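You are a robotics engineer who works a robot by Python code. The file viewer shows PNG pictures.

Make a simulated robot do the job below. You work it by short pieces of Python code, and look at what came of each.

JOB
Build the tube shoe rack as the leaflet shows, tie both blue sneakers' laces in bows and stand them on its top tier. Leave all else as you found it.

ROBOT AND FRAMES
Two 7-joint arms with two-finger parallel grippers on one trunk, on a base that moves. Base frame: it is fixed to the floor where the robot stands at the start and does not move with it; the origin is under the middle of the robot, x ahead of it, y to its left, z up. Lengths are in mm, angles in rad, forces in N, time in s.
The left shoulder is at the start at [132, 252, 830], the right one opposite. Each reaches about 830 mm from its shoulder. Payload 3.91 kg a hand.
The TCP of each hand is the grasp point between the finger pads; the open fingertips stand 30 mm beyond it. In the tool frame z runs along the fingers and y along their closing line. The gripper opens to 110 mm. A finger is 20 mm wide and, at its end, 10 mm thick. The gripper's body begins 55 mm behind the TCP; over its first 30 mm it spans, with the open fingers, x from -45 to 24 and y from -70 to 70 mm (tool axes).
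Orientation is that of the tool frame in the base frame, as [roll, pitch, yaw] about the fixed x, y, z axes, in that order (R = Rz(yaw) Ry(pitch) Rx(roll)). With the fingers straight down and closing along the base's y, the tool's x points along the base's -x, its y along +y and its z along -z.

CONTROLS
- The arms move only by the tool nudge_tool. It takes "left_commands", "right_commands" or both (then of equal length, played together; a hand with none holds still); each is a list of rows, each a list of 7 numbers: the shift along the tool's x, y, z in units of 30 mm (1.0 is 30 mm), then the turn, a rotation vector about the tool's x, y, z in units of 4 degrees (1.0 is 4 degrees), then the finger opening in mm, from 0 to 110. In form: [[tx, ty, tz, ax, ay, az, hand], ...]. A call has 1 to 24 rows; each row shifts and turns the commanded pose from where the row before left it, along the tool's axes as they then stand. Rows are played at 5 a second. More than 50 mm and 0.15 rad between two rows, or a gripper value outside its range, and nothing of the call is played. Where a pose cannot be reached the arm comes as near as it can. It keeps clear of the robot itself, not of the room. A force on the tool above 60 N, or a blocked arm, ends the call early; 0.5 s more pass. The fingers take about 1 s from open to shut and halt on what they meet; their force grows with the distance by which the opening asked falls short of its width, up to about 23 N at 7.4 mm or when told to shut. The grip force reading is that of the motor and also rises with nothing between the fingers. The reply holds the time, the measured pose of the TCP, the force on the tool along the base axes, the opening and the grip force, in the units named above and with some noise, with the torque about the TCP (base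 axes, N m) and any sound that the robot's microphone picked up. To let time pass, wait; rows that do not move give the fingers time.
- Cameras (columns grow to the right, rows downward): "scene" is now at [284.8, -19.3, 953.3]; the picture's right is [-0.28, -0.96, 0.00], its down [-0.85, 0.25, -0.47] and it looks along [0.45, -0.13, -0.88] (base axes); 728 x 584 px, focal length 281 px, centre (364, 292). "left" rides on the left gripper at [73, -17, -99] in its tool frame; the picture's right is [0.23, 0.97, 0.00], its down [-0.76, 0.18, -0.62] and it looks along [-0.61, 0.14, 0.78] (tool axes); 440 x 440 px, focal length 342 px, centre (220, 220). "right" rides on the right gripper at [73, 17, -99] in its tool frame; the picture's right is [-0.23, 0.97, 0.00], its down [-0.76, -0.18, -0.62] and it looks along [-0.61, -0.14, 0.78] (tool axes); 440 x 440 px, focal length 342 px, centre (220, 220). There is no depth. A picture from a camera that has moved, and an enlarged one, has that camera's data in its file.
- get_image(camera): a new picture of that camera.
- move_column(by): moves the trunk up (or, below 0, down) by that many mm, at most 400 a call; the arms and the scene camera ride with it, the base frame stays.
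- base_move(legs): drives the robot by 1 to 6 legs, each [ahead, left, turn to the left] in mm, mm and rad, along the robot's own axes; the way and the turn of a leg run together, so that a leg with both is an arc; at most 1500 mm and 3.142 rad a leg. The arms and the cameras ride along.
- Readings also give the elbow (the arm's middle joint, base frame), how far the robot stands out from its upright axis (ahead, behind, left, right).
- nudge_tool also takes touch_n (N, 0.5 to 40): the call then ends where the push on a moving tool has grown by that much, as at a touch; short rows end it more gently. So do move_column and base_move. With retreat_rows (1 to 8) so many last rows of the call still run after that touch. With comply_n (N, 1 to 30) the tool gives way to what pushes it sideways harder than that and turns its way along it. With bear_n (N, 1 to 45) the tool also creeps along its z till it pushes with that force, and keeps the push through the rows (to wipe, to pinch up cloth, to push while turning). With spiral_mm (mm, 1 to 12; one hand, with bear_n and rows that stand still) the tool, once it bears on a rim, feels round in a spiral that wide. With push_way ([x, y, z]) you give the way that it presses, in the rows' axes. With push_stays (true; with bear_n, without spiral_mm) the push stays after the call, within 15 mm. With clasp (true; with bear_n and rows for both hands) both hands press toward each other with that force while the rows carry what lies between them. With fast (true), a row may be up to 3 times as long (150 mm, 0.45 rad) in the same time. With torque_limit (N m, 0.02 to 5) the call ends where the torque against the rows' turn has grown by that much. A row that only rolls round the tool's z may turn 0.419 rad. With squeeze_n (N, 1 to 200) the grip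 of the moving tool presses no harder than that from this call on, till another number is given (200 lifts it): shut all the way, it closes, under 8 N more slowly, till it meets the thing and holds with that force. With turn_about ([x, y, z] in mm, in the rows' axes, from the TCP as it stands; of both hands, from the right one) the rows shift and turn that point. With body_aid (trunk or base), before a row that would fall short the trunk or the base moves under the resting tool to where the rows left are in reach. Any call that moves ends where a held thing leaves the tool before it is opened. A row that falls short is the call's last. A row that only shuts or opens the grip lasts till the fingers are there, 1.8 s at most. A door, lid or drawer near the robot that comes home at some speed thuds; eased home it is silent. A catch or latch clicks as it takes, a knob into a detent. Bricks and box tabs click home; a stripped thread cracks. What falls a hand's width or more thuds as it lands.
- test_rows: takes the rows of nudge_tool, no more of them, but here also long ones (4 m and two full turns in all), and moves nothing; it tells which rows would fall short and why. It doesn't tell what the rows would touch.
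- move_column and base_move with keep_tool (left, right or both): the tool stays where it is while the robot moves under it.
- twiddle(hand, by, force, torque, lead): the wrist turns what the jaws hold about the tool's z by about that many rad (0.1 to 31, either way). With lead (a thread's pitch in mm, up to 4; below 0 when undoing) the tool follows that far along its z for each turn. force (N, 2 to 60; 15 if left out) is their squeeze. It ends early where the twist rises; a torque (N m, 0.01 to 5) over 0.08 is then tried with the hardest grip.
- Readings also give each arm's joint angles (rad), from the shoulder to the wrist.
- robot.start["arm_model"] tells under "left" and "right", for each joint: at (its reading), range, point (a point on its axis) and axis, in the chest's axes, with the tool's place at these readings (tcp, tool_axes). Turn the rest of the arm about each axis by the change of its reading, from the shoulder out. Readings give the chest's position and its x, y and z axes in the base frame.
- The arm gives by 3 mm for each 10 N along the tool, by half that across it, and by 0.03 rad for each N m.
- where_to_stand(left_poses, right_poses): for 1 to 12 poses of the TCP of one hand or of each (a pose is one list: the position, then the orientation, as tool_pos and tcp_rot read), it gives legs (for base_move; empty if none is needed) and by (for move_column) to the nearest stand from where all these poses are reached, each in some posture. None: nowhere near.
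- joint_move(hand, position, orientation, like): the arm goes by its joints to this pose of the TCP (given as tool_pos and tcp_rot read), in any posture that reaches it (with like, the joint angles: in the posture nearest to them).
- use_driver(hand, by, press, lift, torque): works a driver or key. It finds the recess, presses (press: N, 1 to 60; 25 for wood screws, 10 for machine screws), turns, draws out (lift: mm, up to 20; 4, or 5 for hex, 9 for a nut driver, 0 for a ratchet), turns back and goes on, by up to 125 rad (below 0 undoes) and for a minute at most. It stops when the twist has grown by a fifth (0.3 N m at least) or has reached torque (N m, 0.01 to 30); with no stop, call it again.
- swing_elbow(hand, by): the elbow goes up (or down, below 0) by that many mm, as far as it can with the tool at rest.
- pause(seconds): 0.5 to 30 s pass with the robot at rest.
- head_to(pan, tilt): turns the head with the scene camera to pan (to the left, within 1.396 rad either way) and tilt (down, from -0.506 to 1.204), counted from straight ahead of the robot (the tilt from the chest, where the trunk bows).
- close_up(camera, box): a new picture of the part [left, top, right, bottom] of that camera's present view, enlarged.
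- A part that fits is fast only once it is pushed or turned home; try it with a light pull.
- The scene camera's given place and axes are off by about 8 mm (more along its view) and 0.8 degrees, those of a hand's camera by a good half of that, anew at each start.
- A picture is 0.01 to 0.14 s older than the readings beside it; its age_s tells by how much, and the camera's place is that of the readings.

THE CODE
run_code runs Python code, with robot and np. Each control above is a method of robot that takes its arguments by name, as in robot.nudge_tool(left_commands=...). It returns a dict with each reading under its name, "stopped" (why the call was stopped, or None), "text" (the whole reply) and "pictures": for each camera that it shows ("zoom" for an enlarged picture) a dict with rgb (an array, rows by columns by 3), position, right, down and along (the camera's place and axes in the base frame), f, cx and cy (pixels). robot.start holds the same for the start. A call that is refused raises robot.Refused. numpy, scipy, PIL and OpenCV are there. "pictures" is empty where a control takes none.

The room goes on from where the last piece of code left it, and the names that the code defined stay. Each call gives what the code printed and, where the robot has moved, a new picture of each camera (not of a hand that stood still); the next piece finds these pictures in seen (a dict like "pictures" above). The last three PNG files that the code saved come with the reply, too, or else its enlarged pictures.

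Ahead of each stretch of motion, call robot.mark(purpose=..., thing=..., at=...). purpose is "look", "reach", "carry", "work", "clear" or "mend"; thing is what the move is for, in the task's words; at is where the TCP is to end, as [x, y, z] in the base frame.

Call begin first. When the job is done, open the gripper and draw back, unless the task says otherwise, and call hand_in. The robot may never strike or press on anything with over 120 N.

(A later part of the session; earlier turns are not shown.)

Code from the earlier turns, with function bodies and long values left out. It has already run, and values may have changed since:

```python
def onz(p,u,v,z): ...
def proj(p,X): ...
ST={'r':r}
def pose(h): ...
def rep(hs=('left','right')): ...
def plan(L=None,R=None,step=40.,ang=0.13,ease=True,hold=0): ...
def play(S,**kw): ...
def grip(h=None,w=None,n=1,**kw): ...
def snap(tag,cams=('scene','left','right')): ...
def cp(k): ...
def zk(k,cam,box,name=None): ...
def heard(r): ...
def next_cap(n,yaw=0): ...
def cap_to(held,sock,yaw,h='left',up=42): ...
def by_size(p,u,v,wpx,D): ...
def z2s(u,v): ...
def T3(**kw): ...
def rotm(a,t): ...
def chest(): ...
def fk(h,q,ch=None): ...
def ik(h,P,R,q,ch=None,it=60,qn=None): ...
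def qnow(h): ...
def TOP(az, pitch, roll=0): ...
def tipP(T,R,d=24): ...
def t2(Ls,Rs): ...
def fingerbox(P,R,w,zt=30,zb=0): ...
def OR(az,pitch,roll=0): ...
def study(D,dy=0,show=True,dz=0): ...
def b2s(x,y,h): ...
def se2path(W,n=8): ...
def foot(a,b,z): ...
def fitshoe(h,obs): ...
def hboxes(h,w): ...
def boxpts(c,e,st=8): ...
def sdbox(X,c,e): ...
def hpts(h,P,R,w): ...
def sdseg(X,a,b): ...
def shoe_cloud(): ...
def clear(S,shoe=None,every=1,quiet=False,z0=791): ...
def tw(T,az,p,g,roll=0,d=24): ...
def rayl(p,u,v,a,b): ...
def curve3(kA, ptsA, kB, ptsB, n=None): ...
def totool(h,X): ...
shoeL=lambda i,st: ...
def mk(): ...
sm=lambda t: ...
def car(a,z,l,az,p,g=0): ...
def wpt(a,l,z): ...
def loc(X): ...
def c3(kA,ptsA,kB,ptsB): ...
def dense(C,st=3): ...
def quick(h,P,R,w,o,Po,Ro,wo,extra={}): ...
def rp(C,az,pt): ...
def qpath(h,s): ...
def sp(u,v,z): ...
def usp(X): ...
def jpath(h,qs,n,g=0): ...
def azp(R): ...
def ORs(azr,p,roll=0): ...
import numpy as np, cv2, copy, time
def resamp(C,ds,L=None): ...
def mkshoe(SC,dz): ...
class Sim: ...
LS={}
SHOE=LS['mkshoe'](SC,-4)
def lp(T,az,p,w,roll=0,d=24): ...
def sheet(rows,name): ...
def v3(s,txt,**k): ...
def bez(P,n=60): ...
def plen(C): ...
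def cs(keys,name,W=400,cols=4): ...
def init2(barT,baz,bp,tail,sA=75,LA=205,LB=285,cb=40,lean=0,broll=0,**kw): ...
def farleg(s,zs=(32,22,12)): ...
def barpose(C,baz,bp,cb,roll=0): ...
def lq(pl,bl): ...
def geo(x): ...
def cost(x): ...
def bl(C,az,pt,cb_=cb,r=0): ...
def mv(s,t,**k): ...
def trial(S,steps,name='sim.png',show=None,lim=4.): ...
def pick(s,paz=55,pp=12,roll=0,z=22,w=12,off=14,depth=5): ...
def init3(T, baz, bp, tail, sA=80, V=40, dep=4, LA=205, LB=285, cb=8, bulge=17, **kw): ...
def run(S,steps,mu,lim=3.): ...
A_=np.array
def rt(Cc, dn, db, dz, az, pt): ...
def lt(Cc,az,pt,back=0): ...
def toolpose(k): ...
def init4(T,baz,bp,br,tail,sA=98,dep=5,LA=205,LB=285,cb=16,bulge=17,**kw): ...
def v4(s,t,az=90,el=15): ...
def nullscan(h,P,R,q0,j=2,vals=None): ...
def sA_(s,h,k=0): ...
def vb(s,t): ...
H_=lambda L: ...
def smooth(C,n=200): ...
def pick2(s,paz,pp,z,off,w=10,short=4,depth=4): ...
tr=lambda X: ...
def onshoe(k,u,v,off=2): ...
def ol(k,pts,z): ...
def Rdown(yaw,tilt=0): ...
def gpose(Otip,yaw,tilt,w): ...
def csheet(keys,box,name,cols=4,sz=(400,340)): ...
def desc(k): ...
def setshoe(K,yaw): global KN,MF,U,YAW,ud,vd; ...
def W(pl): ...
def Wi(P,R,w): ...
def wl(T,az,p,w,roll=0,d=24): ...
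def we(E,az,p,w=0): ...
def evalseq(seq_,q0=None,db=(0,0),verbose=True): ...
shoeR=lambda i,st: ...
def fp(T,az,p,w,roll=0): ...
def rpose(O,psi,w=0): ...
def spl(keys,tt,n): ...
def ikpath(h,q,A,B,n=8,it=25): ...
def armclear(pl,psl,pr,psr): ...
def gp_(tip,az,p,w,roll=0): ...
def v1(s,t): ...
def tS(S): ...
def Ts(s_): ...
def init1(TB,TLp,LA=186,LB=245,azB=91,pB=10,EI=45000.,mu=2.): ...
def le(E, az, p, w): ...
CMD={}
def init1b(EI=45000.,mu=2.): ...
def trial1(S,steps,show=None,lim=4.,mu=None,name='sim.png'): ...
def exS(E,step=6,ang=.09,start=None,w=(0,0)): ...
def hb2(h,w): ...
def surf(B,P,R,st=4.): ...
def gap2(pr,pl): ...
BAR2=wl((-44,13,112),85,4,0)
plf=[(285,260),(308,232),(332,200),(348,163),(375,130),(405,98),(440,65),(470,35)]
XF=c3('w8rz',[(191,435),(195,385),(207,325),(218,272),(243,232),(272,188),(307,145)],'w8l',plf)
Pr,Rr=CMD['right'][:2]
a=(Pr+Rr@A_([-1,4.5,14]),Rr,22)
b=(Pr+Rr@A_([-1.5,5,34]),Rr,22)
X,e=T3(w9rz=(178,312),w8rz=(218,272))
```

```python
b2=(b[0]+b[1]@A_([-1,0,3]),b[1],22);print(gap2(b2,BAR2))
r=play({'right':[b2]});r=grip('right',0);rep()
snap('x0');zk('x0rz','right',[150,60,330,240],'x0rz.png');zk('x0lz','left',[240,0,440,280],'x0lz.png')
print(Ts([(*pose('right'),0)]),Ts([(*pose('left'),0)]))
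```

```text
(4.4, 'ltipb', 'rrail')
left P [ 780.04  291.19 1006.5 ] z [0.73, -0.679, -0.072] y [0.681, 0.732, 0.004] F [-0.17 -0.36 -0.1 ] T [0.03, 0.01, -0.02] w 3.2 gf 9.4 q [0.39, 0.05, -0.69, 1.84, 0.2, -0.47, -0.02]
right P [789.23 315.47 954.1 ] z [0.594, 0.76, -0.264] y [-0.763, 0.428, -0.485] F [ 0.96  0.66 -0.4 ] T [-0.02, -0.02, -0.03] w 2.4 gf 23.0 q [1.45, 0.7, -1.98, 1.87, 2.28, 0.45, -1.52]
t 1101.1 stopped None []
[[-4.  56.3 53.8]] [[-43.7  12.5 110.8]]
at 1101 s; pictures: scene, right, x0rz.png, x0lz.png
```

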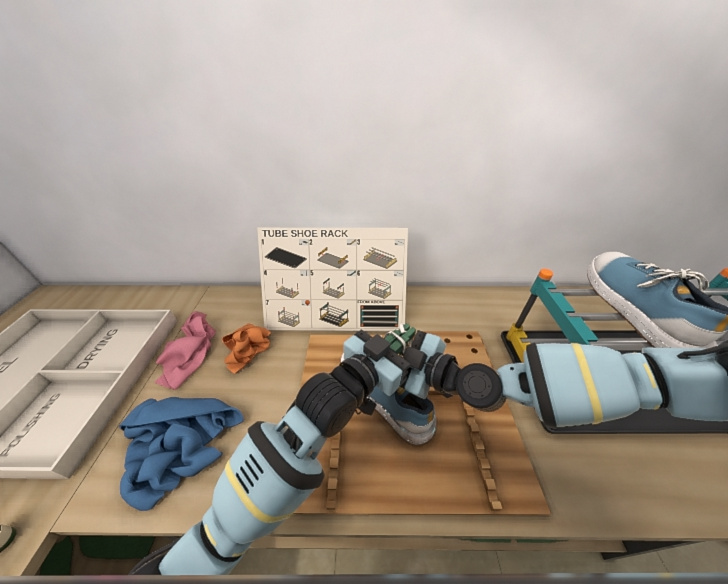

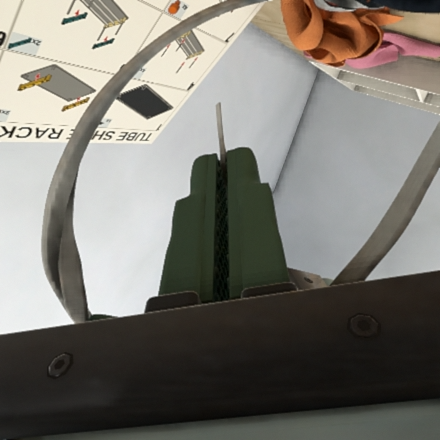

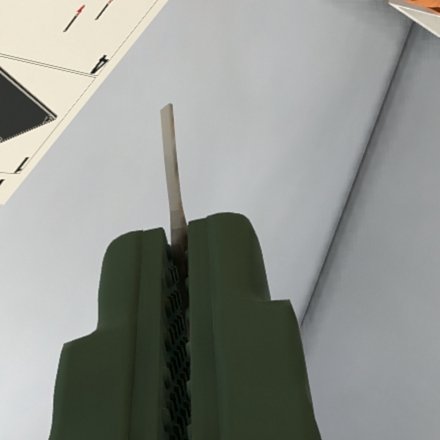

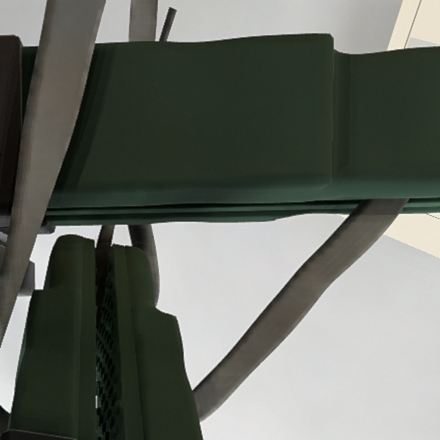

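```python
def init1c(EI=45000.,mu=2.):
    PB_,RB_,_=lp((-43.7,12.5,111),85,4,3.);sy=np.sign(RB_[1,1]);tB=lambda x,y,z:PB_+RB_@A_([x,y*sy,z],float)
    PL_,RL_,_=Wi(*pose('right'),3.);tL=lambda *a:PL_+RL_@A_(a,float)
    a=smooth([(-16,0,-5),(-38,6,0),(-52,6,13),(-62,7,38),(-64,11,68),(-62,15,98),(-56,18,122),tB(-20,3,22),tB(-10,0,16)])
    A=LS['resamp'](np.vstack([a,[tB(10,0,14)],[tB(22,0,17)]]),3,plen(a)+32)
    b=smooth([(16,0,-5),(22,-6,10),(21,-11,32),(14,-13,60),(9,-14,95),(2,-12,120),(-3,0,127),(-4,20,127),(-4,31,116),(-2,38,90),tL(-10,0,12)])
    print(plen(a),plen(b));B=LS['resamp'](np.vstack([b,[tL(10,0,26)],[tL(30,0,36)]]),3,plen(b)+24+22)
    s=LS['Sim']([A,B],SHOE,EI=EI,mu=mu);s.hand={'right':(PB_,RB_,3.),'left':(PL_,RL_,3.)};s.h0=dict(s.hand);s.grab('right');s.grab('left');s.l0=0;s.relax(20);return s
S1q=init1c()
EX1=[(((-8,48,53),-12,15,29),((-22,11,102),88,24,0)),(((-11,41,51),-16,16,28),((3,9,80),91,52,0)),(((-10,35,50),-20,17,27),((17,9,69),91,74,0)),(((-8,30,46),-22,19,25),((25,9,116),91,75,0)),(((-22,-10,42),-32,30,18),((47,6,106),91,70,0)),(((-62,-22,38),-52,50,6),((82,0,78),90,58,0)),(((-130,-8,15),-62,58,0),((130,0,28),88,44,0))]
s=trial1(S1q,EX1,show=(0,2,3,4,6),lim=10)
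Sx=exS(EX1[:5],step=7,ang=.075);print(len(Sx['left']));print([gap2(Sx['right'][i],Sx['left'][i])[0] for i in range(0,18)])
print([quick('right',*Sx['right'][i],'left',*Sx['left'][i])['shoe'] for i in range(0,22,2)]);clear(Sx);tS(Sx)
```

```text
185.73833601082296 235.6745369096845
0 ('ok', array([0. , 0.6])) {'ofing': 7.5, 'obody': 40.5, 'shoe': 9.5}
1 ('ok', array([0.01, 0.58])) {'ofing': 11.1, 'obody': 55.9, 'shoe': 18.5}
2 ('ok', array([0.14, 0.04])) {'ofing': 9.3, 'obody': 44.6, 'shoe': 25.2}
3 ('ok', array([0.26, 0.06])) {'ofing': 46.8, 'obody': 88.8, 'shoe': 25.0}
4 ('ok', array([0.13, 0.03])) {'ofing': 72.5, 'obody': 102.6, 'shoe': 33.3}
5 ('ok', array([0.32, 0.09])) {'ofing': 123.5, 'obody': 159.8, 'shoe': 51.8}
6 ('ok', array([0.12, 0.12])) {'ofing': 233.2, 'obody': 280.8, 'shoe': 90.2}
32
[6.9, 9.5, 11.0, 7.8, 7.5, 7.8, 8.1, 8.5, 8.9, 9.4, 9.9, 11.1, 11.4, 11.2, 10.5, 9.8, 9.5, 9.3]
[5.2, 7.1, 9.5, 11.9, 14.5, 17.3, 19.6, 21.8, 24.0, 25.4, 25.7]
arms 144.0@0  | fingers 7.6@4 ltipb/finb | hand-arm 56.5@0 lbody | hands 5.2@0 ltipb/body | l_armz 81.4@0  | l_bench 123.8@0 cam | l_jmarg 0.0@22  | l_shoe 61.1@0 cam | l_tipbench 163.5@17 tipb | l_tipshoe 63.4@17 tipb | r_armz 153.4@4  | r_bench 74.4@4 cam | r_jmarg 59.8@0  | r_shoe 5.2@0 cam | r_tipbench 130.8@31 tipa | r_tipshoe 31.1@29 tipa | rack 30.5@31 rarm
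every row is in reach
at 1101 s; pictures: scene, sim.png
```

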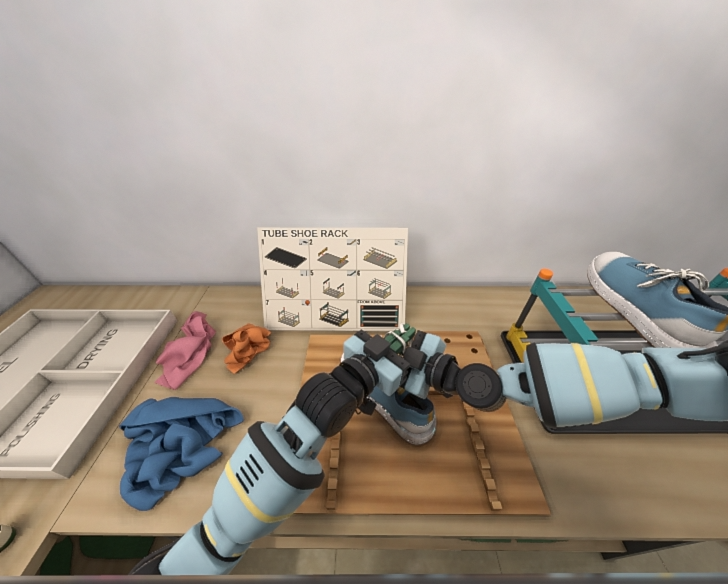

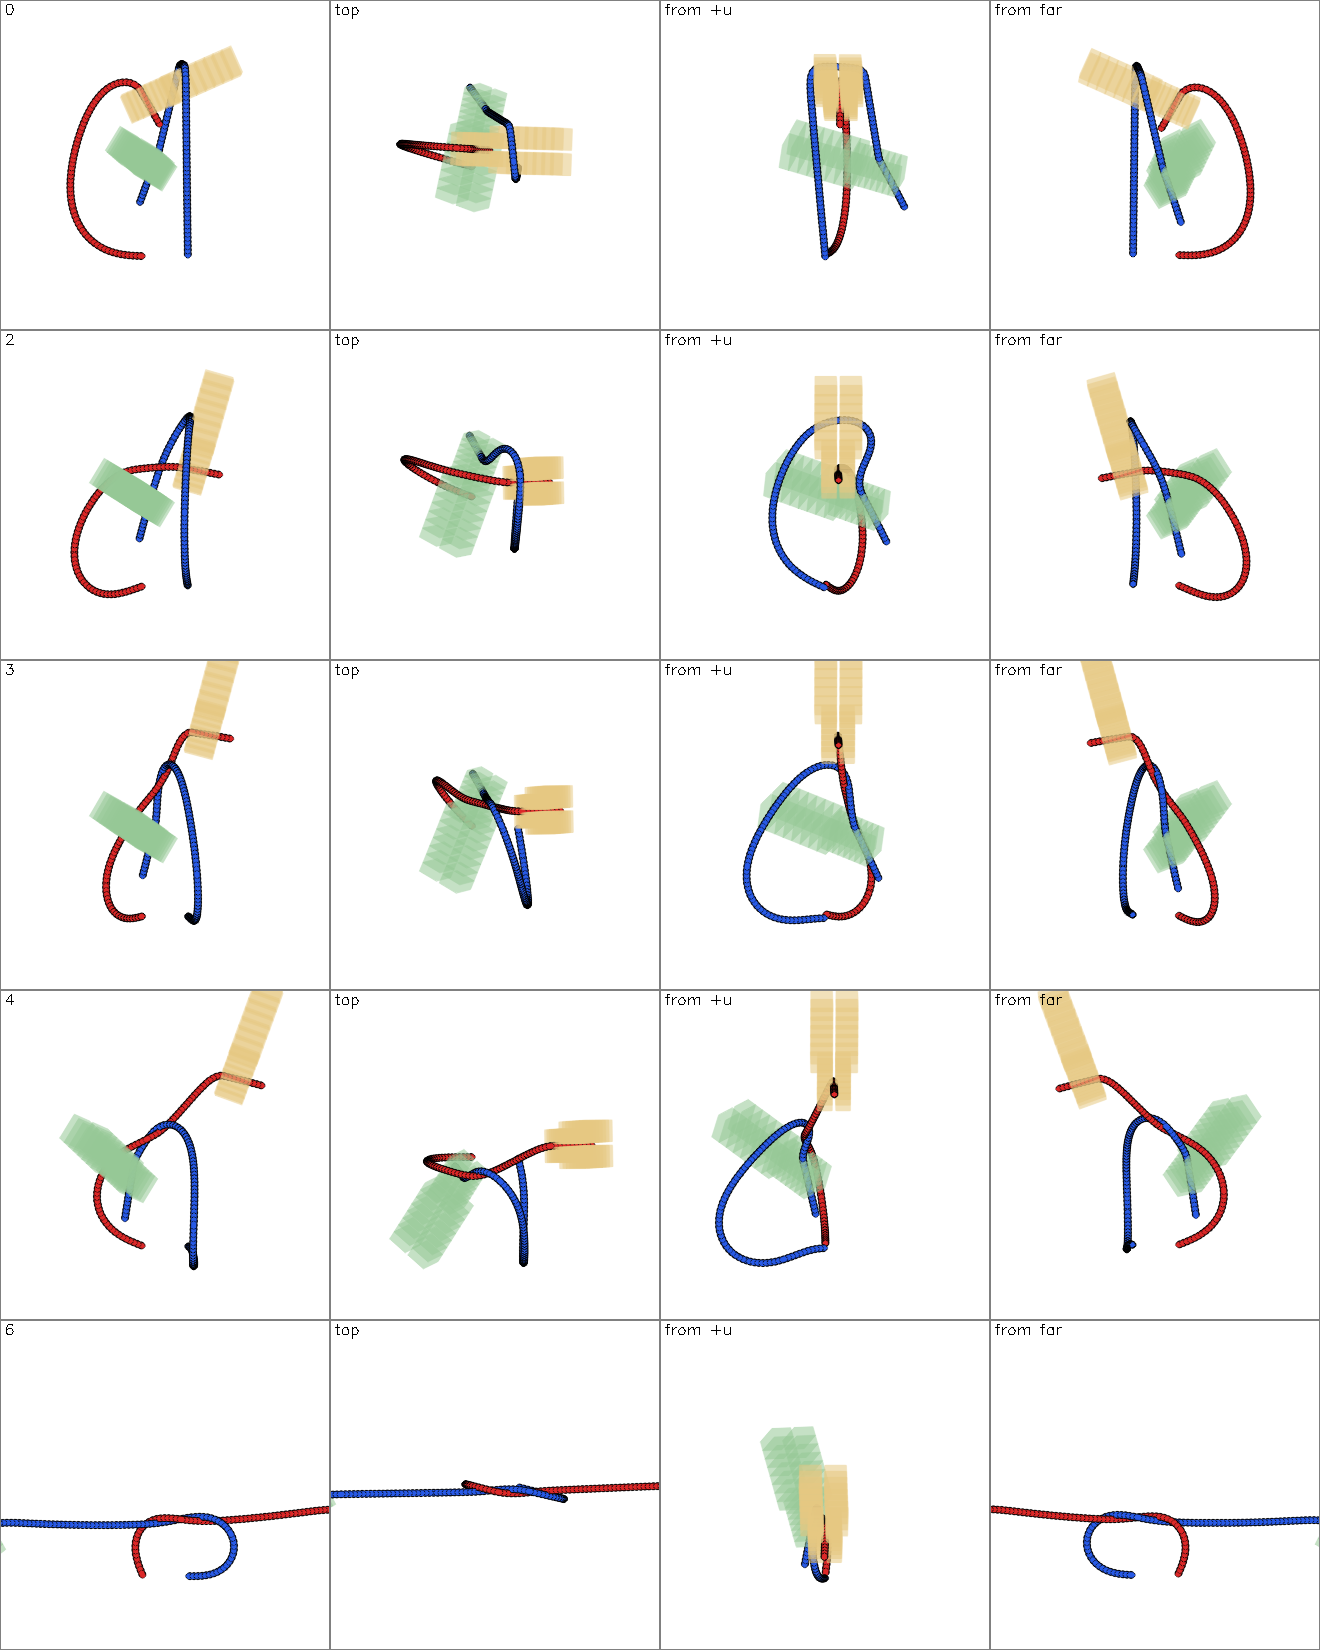

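```python
Sx=exS(EX1[:4],step=7,ang=.075);print(len(Sx['left']))
r=play(Sx,touch_n=4);rep()
snap('x1');zk('x1z','scene',[340,310,460,430],'x1z.png')
```

```text
25
left P [ 745.68  328.23 1033.8 ] z [0.174, -0.202, -0.964] y [0.753, 0.658, -0.002] F [ 0.18 -1.52 -0.1 ] T [0.01, 0.04, -0.01] w 3.2 gf 9.5 q [1.06, 0.02, -0.87, 1.73, 0.74, -1.94, 0.3]
right P [776.17 292.09 947.4 ] z [0.417, 0.851, -0.32] y [-0.872, 0.274, -0.405] F [ 0.54 -0.03  0.5 ] T [-0.02, -0.01, -0.01] w 2.4 gf 23.3 q [1.05, 0.82, -1.41, 1.82, 1.71, -0.13, -1.15]
t 1107.8 stopped None []
at 1109 s; pictures: scene, right, left, x1z.png
```

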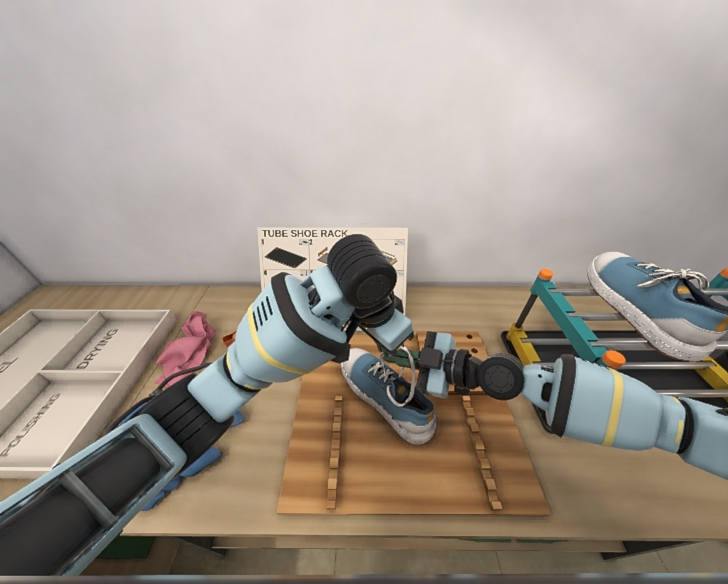

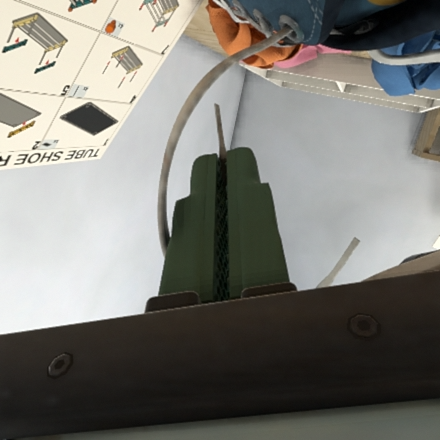

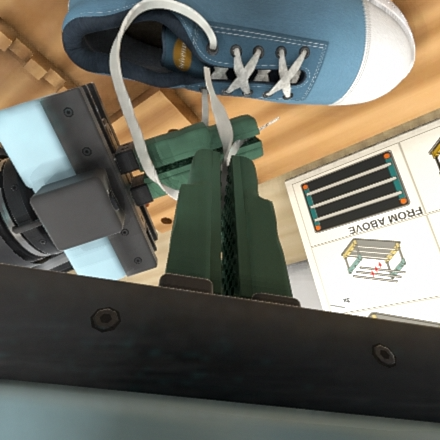

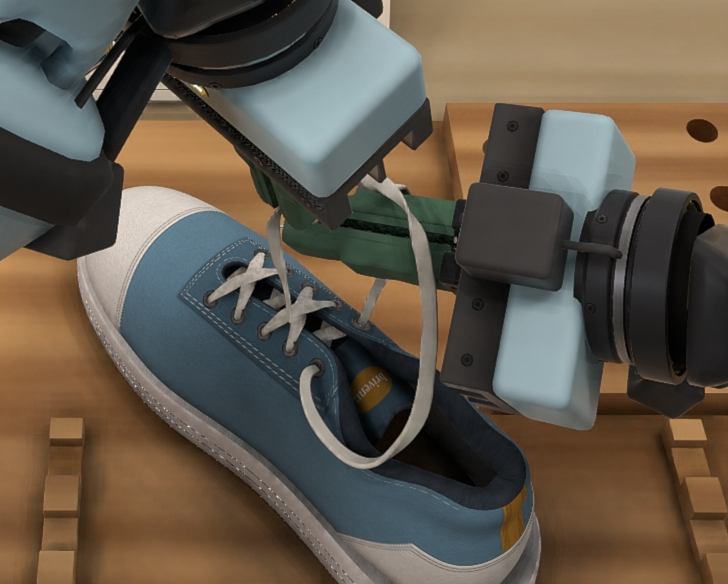

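```python
Sx=exS(EX1[4:6],step=8,ang=.08);print(len(Sx['left']));clear(Sx)
r=play(Sx,touch_n=4);rep()
snap('x2');zk('x2z','scene',[330,320,470,450],'x2z.png')
```

```text
12
arms 199.5@0  | fingers 56.8@0 rfina/tipb | hand-arm 112.9@0 lbody | hands 54.3@0 ltipb/dark | l_armz 141.3@11  | l_bench 216.1@11 cam | l_jmarg 7.1@0  | l_shoe 180.9@11 body | l_tipbench 170.6@11 tipa | l_tipshoe 96.0@11 tipb | r_armz 166.8@0  | r_bench 80.2@0 cam | r_jmarg 68.2@3  | r_shoe 27.4@0 body | r_tipbench 129.3@11 tipa | r_tipshoe 31.2@3 tipa | rack 28.8@6 rarm
STOPPED: stopped in row 7 (right hand): the force on the tool changed by as much as was asked; the commanded pose now lies on the row's line, as far along as the tool got
left P [ 728.64  341.69 1024.4 ] z [0.22, -0.25, -0.943] y [0.754, 0.657, 0.002] F [ 0.41 -0.08 -0.5 ] T [-0.01, 0.0, 0.0] w 3.2 gf 9.2 q [1.1, 0.17, -1.0, 1.87, 0.83, -1.8, 0.43]
right P [759.61 260.63 947.3 ] z [0.261, 0.842, -0.472] y [-0.949, 0.133, -0.287] F [-0.43  0.97 -0.5 ] T [0.02, 0.01, -0.02] w 2.4 gf 22.4 q [1.1, 0.89, -1.38, 1.84, 1.84, -0.41, -1.19]
t 1111.0 stopped stopped in row 7 (right hand): the force on the tool changed by as much as was asked; the commanded pose now lies on the row's line, as far along as the tool got []
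at 1112 s; pictures: scene, right, left, x2z.png
```

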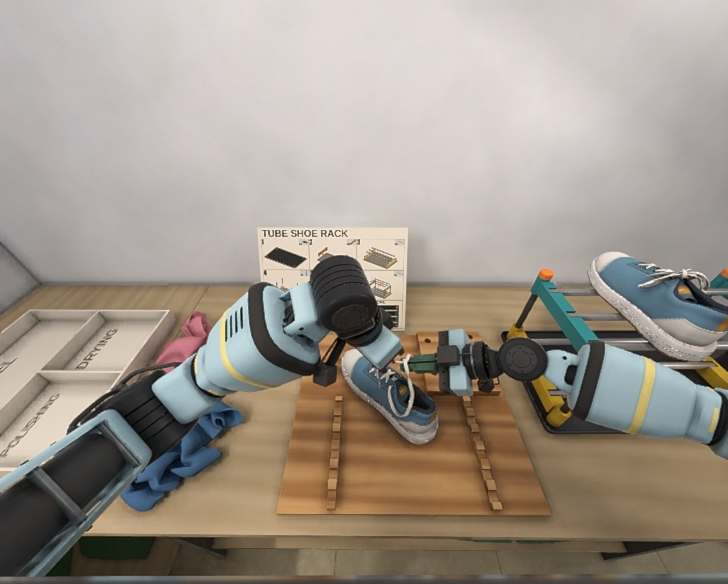

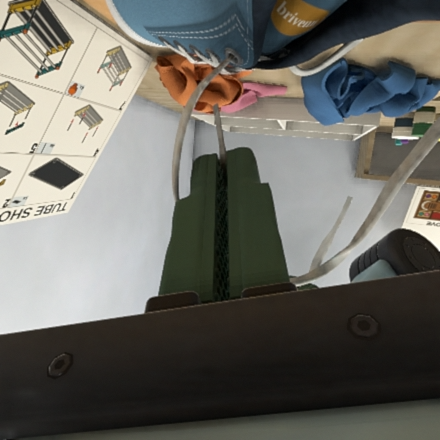

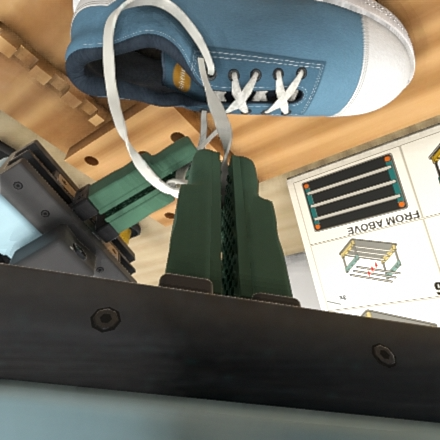

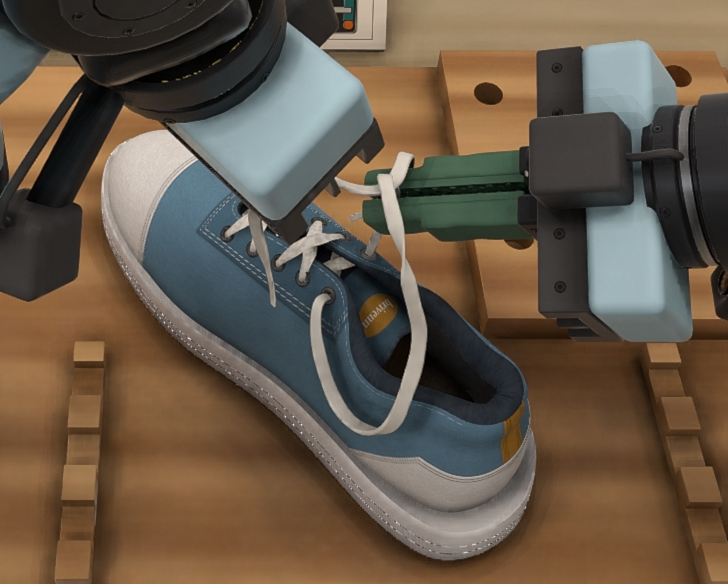

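```python
zk('x2z2','scene',[385,338,435,388],'x2z2.png');zk('x2lz','left',[140,90,250,210],'x2lz.png');zk('x2rz','right',[150,20,310,220],'x2rz.png')
CMD={}
print(Ts([(*pose('right'),0)]),Ts([(*pose('left'),0)]))
p=cp('x2l');eL_=onz(p,211,68,888);print(usp(eL_),usp(onz(cp('x2z'),328,296,888)),usp(onz(cp('x2z'),368,251,888)),usp(onz(cp('x2z'),316,240,895)))
print(ST['all'].get('right_elbow'),[k for k in ST['all'] if 'elbow' in k])
```

```text
[[-18.1  -7.   42. ]] [[ 44.    5.9 107.8]]
[18.7 -2.7 -6. ] [11.5 -4.4 -6. ] [-20.2  -0.8  -6. ] [-2.3 17.5  1. ]
[-406.9, -2249.5, 1112.5] ['left_elbow', 'right_elbow']
at 1112 s; pictures: x2z2.png, x2lz.png, x2rz.png
```

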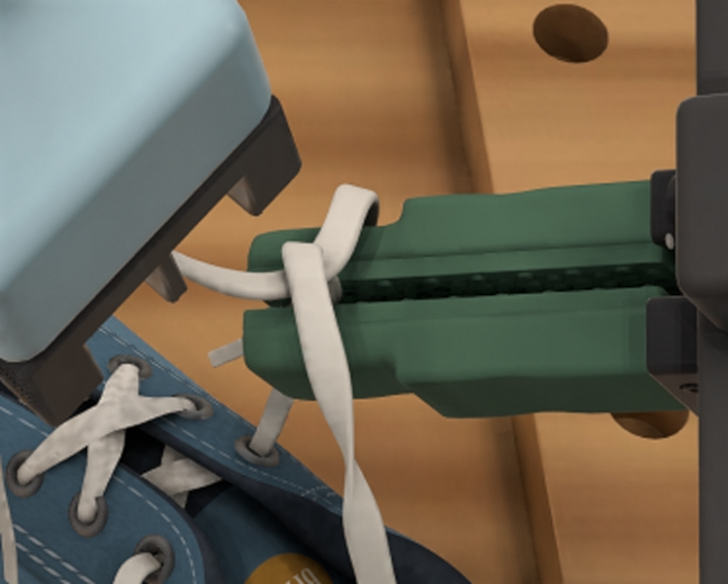

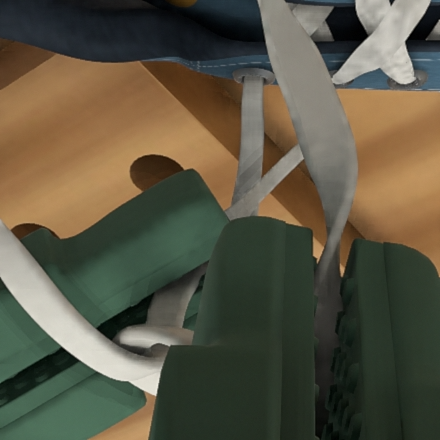

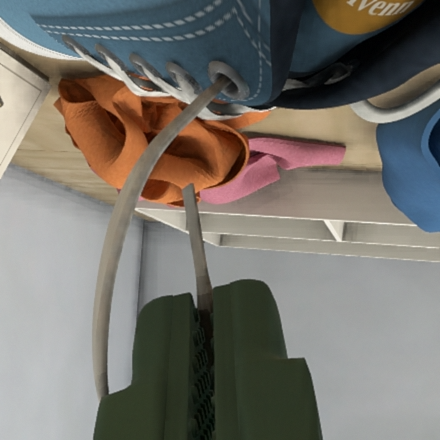

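```python
EXa=[(((-31,-32,56),-38,50,12),((42,4,76),91,66,0))]
Sx=exS(EXa,step=6,ang=.07);print(len(Sx['left']));clear(Sx)
r=play(Sx,touch_n=4);rep()
snap('x3');zk('x3z','scene',[360,330,460,420],'x3z.png')
```

```text
6
arms 173.5@5  | fingers 54.9@4 ltipb/tipa | hand-arm 132.9@3 lbody | hands 74.1@5 lbody/dark | l_armz 190.9@5  | l_bench 234.0@5 cam | l_jmarg 22.7@0  | l_shoe 160.8@5 body | l_tipbench 169.5@5 tipb | l_tipshoe 75.9@5 tipb | r_armz 202.2@0  | r_bench 107.3@0 cam | r_jmarg 62.7@4  | r_shoe 53.4@0 body | r_tipbench 133.2@0 tipa | r_tipshoe 36.0@0 tipa | rack 35.3@0 rarm
left P [725.83 340.12 991.9 ] z [0.274, -0.318, -0.908] y [0.758, 0.653, 0.001] F [ 0.24 -0.44  0.5 ] T [-0.03, -0.03, -0.03] w 3.2 gf 9.0 q [1.01, 0.22, -1.03, 1.92, 0.74, -1.66, 0.41]
right P [752.68 241.03 968.5 ] z [0.116, 0.636, -0.763] y [-0.991, 0.02, -0.134] F [-0.36 -0.06  0.5 ] T [0.02, 0.01, 0.0] w 2.4 gf 23.0 q [1.41, 0.88, -1.55, 1.89, 1.62, -0.77, -0.74]
t 1113.5 stopped None []
at 1115 s; pictures: scene, right, left, x3z.png
```

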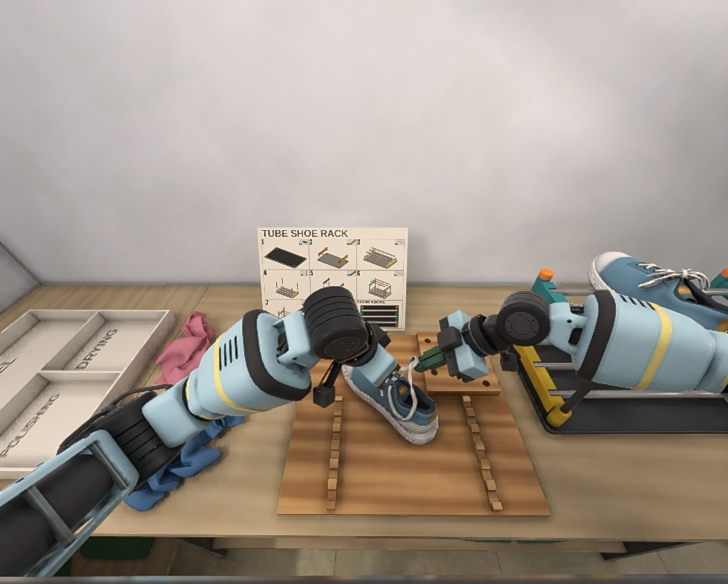

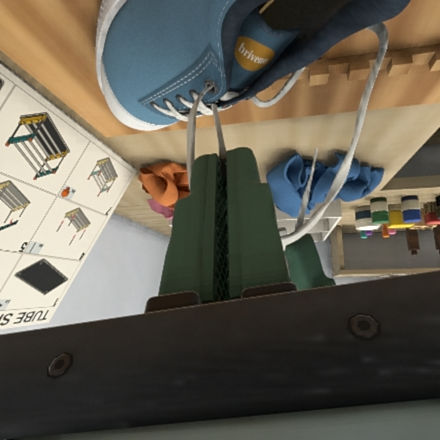

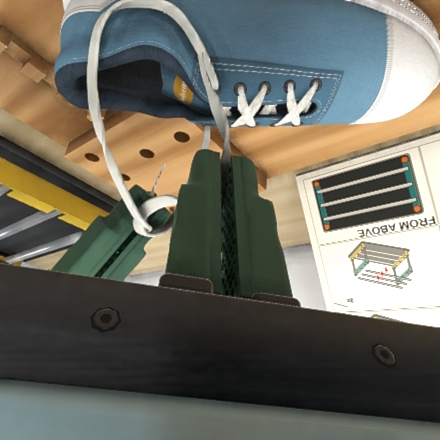

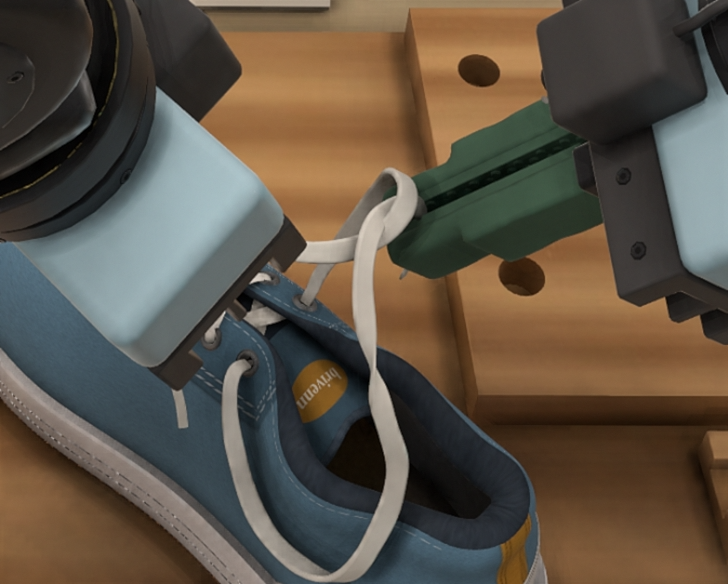

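```python
EXb=[(((-68,-28,46),-54,56,4),((80,0,60),90,56,0)),(((-122,-12,24),-62,58,0),((118,0,30),88,46,0))]
Sx=exS(EXb,step=7,ang=.07);print(len(Sx['left']));clear(Sx)
r=play(Sx,touch_n=4);rep()
snap('x4');zk('x4z','scene',[320,320,480,450],'x4z.png')
```

```text
15
arms 186.6@0  | fingers 65.4@0 rtipa/tipb | hand-arm 149.7@0 lbody | hands 87.6@0 lbody/body | l_armz 142.5@14  | l_bench 137.0@14 cam | l_jmarg 24.5@14  | l_shoe 160.7@0 body | l_tipbench 121.7@14 tipa | l_tipshoe 75.7@0 tipb | r_armz 250.5@14  | r_bench 162.1@14 cam | r_jmarg 66.9@0  | r_shoe 102.9@0 body | r_tipbench 116.6@14 tipa | r_tipshoe 57.5@0 tipa | rack 57.4@14 rarm
left P [669.12 398.45 941.8 ] z [0.484, -0.51, -0.711] y [0.72, 0.694, -0.008] F [0.25 0.55 0.1 ] T [-0.03, 0.0, 0.01] w 3.2 gf 9.1 q [0.64, 0.56, -1.03, 2.26, 0.38, -1.23, 0.48]
right P [835.15 188.68 936.7 ] z [-0.134, 0.512, -0.848] y [-0.971, -0.241, 0.008] F [-0.19  0.31  1.  ] T [-0.0, -0.03, 0.0] w 2.4 gf 23.1 q [1.43, 0.64, -1.48, 1.26, 1.91, -1.22, -1.33]
t 1119.5 stopped None []
at 1119 s; pictures: scene, right, left, x4z.png
```

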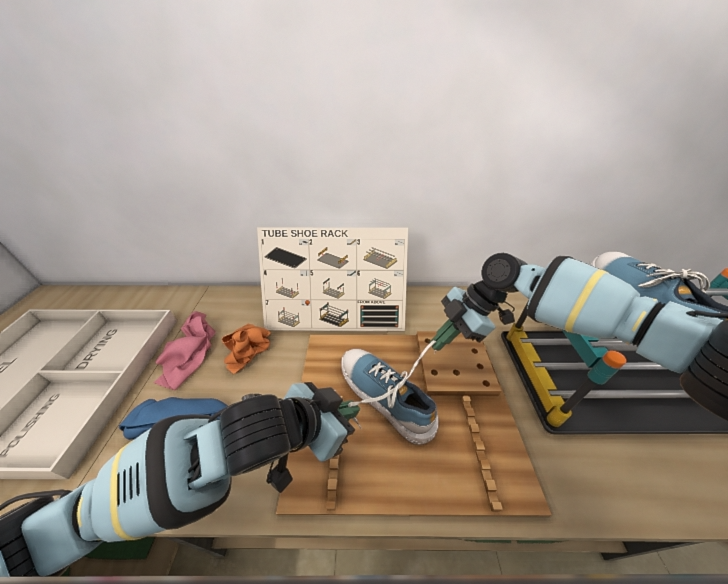

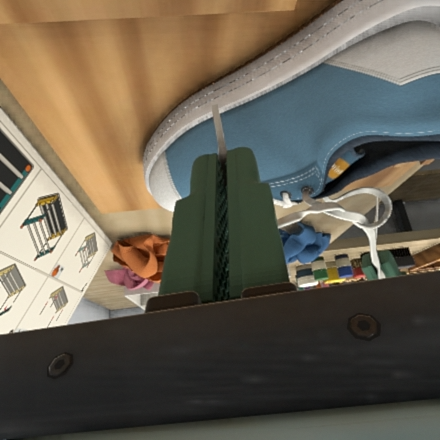

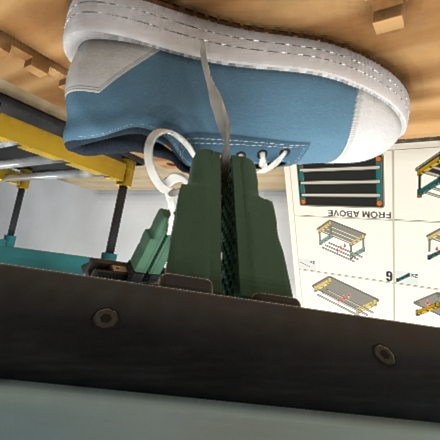

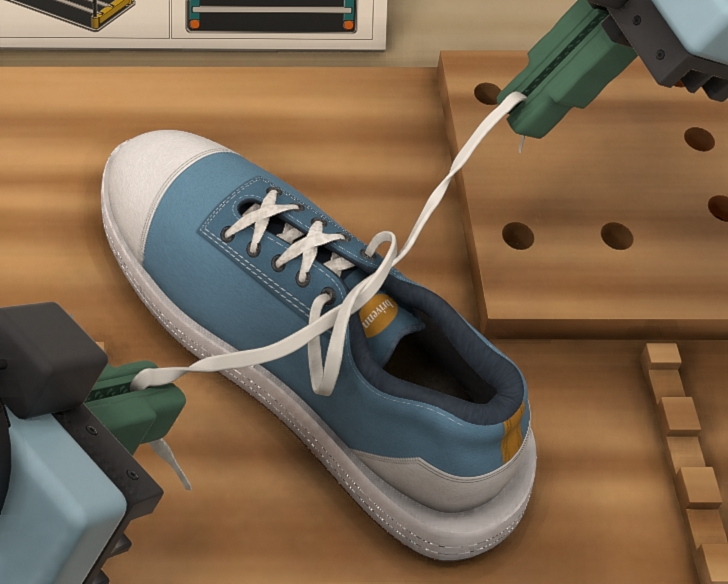

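```python
EXc=[(((-188,-6,8),-64,58,0),((138,-2,10),86,40,0))]
Sx=exS(EXc,step=14,ang=.07);clear(Sx);tS(Sx)
r=play(Sx);rep()
snap('x5',('scene',));zk('x5z','scene',[320,320,480,450],'x5z.png')
```

```text
arms 393.0@0  | fingers 230.2@0 rtipa/tipb | hand-arm 332.4@0 ltipb | hands 252.7@0 rbody/tipb | l_armz 135.0@4  | l_bench 101.3@4 cam | l_jmarg 21.8@4  | l_shoe 171.1@0 body | l_tipbench 101.5@4 tipb | l_tipshoe 92.6@0 tipb | r_armz 234.5@4  | r_bench 146.1@4 cam | r_jmarg 65.0@4  | r_shoe 145.1@0 body | r_tipbench 100.6@4 tipa | r_tipshoe 97.5@0 tipa | rack 19.6@4 rcam
every row is in reach
left P [652.28 411.37 919.1 ] z [0.554, -0.54, -0.633] y [0.695, 0.719, -0.005] F [-0.06  0.36  0.  ] T [0.02, 0.04, 0.0] w 3.2 gf 9.3 q [0.48, 0.63, -1.03, 2.28, 0.2, -1.04, 0.52]
right P [884.49 143.75 923.5 ] z [-0.15, 0.515, -0.844] y [-0.962, -0.274, 0.004] F [ 0.72  1.1  -0.4 ] T [0.02, 0.02, 0.0] w 2.4 gf 23.0 q [1.43, 0.5, -1.46, 0.82, 1.97, -1.36, -1.65]
t 1120.9 stopped None []
at 1121 s; pictures: scene, right, left, x5z.png
```

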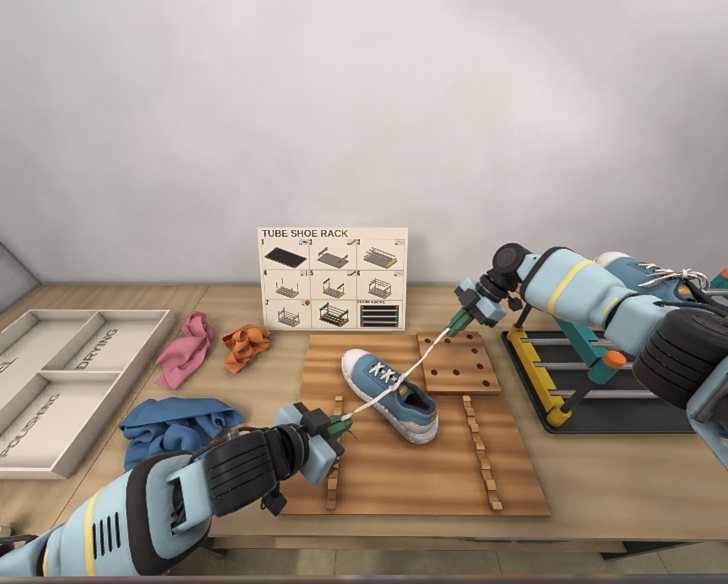

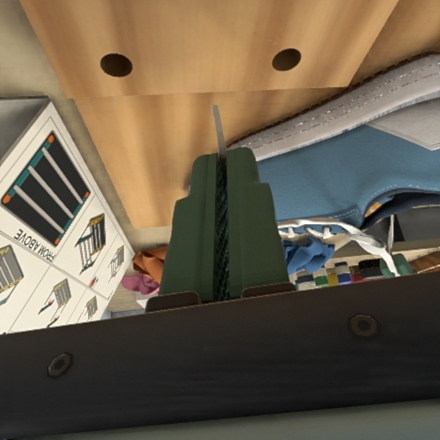

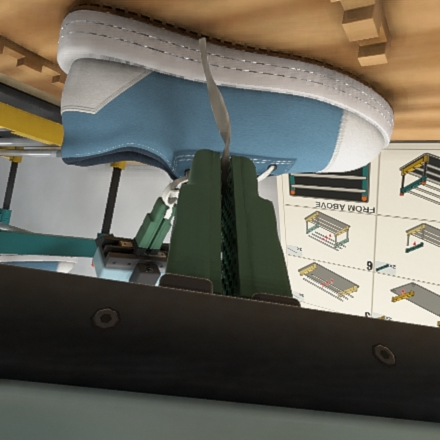

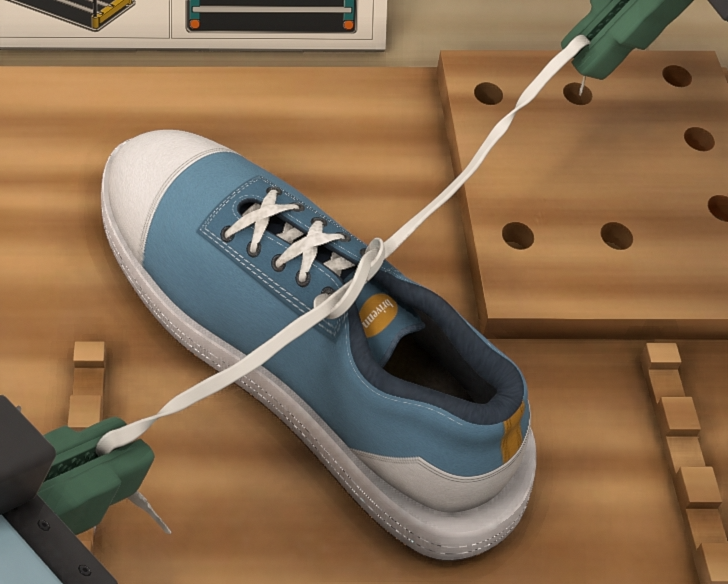

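```python
EXd=[(((-206,-6,4),-64,68,0),((166,-2,4),86,40,0))]
Sx=exS(EXd,step=2.5,ang=.03);print(len(Sx['left']));clear(Sx);tS(Sx)
r=play(Sx,touch_n=6);rep();print(Ts([(*pose('right'),0)]),Ts([(*pose('left'),0)]))
CMD={}
snap('x6',('scene',));zk('x6z','scene',[320,320,480,450],'x6z.png')
```

```text
12
arms 434.3@0  | fingers 302.8@0 ltipb/tipa | hand-arm 377.2@0 lbody | hands 320.7@0 rbody/tipb | l_armz 135.1@0  | l_bench 95.3@11 cam | l_jmarg 16.7@11  | l_shoe 178.6@0 body | l_tipbench 95.5@11 tipb | l_tipshoe 102.5@0 tipb | r_armz 235.8@0  | r_bench 147.9@0 cam | r_jmarg 65.5@0  | r_shoe 180.1@0 body | r_tipbench 97.7@11 tipb | r_tipshoe 143.5@0 tipa | rack 19.6@1 rcam
every row is in reach
left P [634.45 433.88 912.7 ] z [0.554, -0.54, -0.633] y [0.695, 0.719, -0.005] F [ 2.22 -2.34 -1.  ] T [0.0, 0.01, 0.0] w 3.2 gf 9.2 q [0.42, 0.71, -1.01, 2.33, 0.18, -0.99, 0.53]
right P [893.72 133.89 918.4 ] z [-0.11, 0.36, -0.926] y [-0.961, -0.275, 0.007] F [-1.35  1.61  0.7 ] T [0.04, -0.03, 0.0] w 2.4 gf 23.1 q [1.48, 0.48, -1.53, 0.84, 1.84, -1.33, -1.57]
t 1123.6 stopped None []
[[-204.7   -6.5    2.2]] [[165.   -1.1   3.5]]
at 1124 s; pictures: scene, right, left, x6z.png
```

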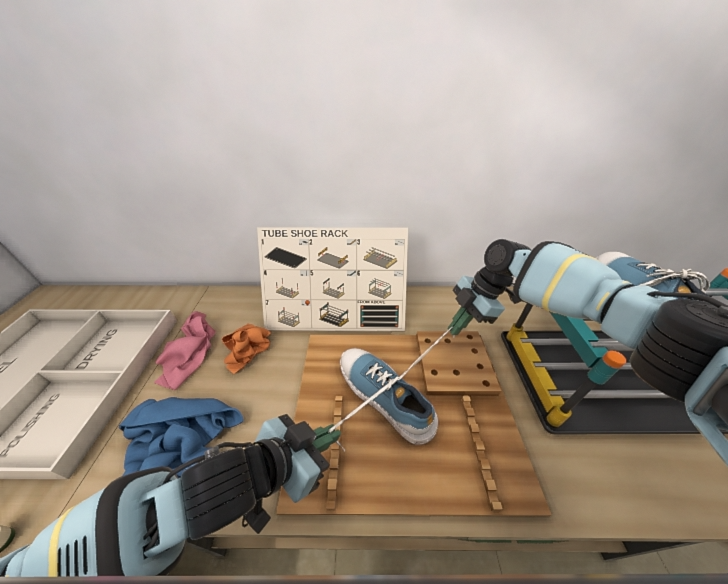

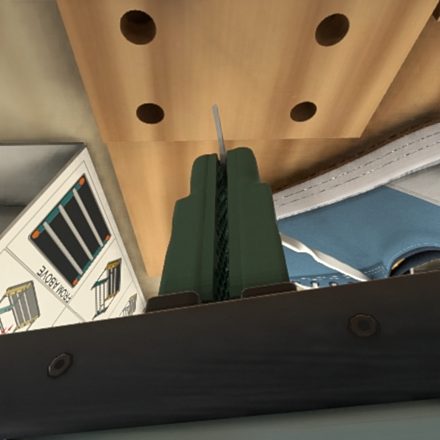

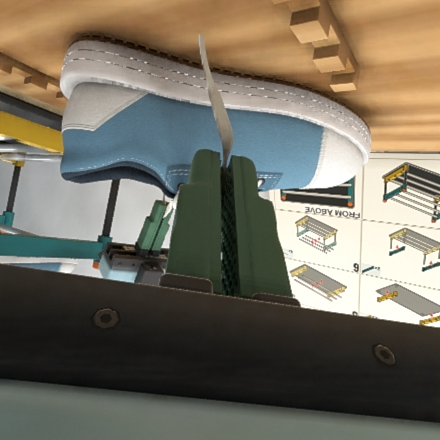

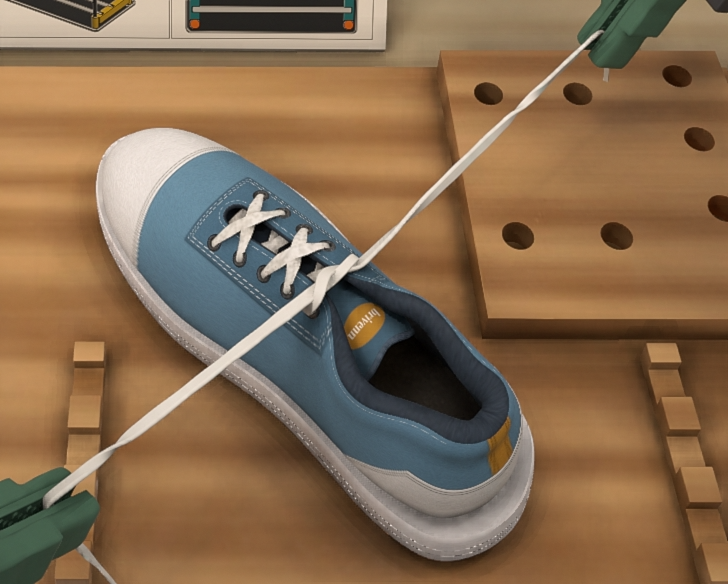

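```python
EXe=[(((-221,-6,2),-64,72,0),((161,-1,3),86,40,0))]
Sx=exS(EXe,step=2.5,ang=.03);print(len(Sx['left']));b_=clear(Sx);tS(Sx)
assert b_['rack'][0]>12
r=play(Sx,touch_n=9);rep();print(Ts([(*pose('right'),0)]),Ts([(*pose('left'),0)]))
CMD={}
snap('x7',('scene','left'));zk('x7z','scene',[320,320,480,450],'x7z.png');zk('x7z2','scene',[372,360,417,400],'x7z2.png')
```

```text
7
arms 445.8@6  | fingers 344.6@0 ltipb/tipa | hand-arm 392.9@6 lbody | hands 348.6@0 rbody/tipb | l_armz 141.5@6  | l_bench 93.2@0 cam | l_jmarg 17.4@0  | l_shoe 193.3@6 body | l_tipbench 94.5@6 tipb | l_tipshoe 119.6@6 tipb | r_armz 246.2@0  | r_bench 166.1@0 cam | r_jmarg 67.5@2  | r_shoe 183.1@0 body | r_tipbench 95.8@0 tipb | r_tipshoe 158.0@0 tipa | rack 18.0@6 rcam
every row is in reach
left P [636.54 430.06 911.7 ] z [0.553, -0.534, -0.639] y [0.695, 0.719, 0.001] F [ 2.2  -1.67 -0.1 ] T [-0.01, 0.0, -0.02] w 3.2 gf 9.3 q [0.43, 0.7, -1.02, 2.33, 0.18, -1.0, 0.52]
right P [905.79 123.28 918.7 ] z [-0.084, 0.299, -0.95] y [-0.963, -0.271, -0.001] F [-2.02  1.59  1.  ] T [-0.0, 0.01, 0.02] w 2.6 gf 23.4 q [1.49, 0.46, -1.55, 0.8, 1.79, -1.33, -1.57]
t 1125.6 stopped None []
[[-222.1   -5.2    1.9]] [[160.9  -2.    2.4]]
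at 1126 s; pictures: scene, right, x7z.png, x7z2.png
```

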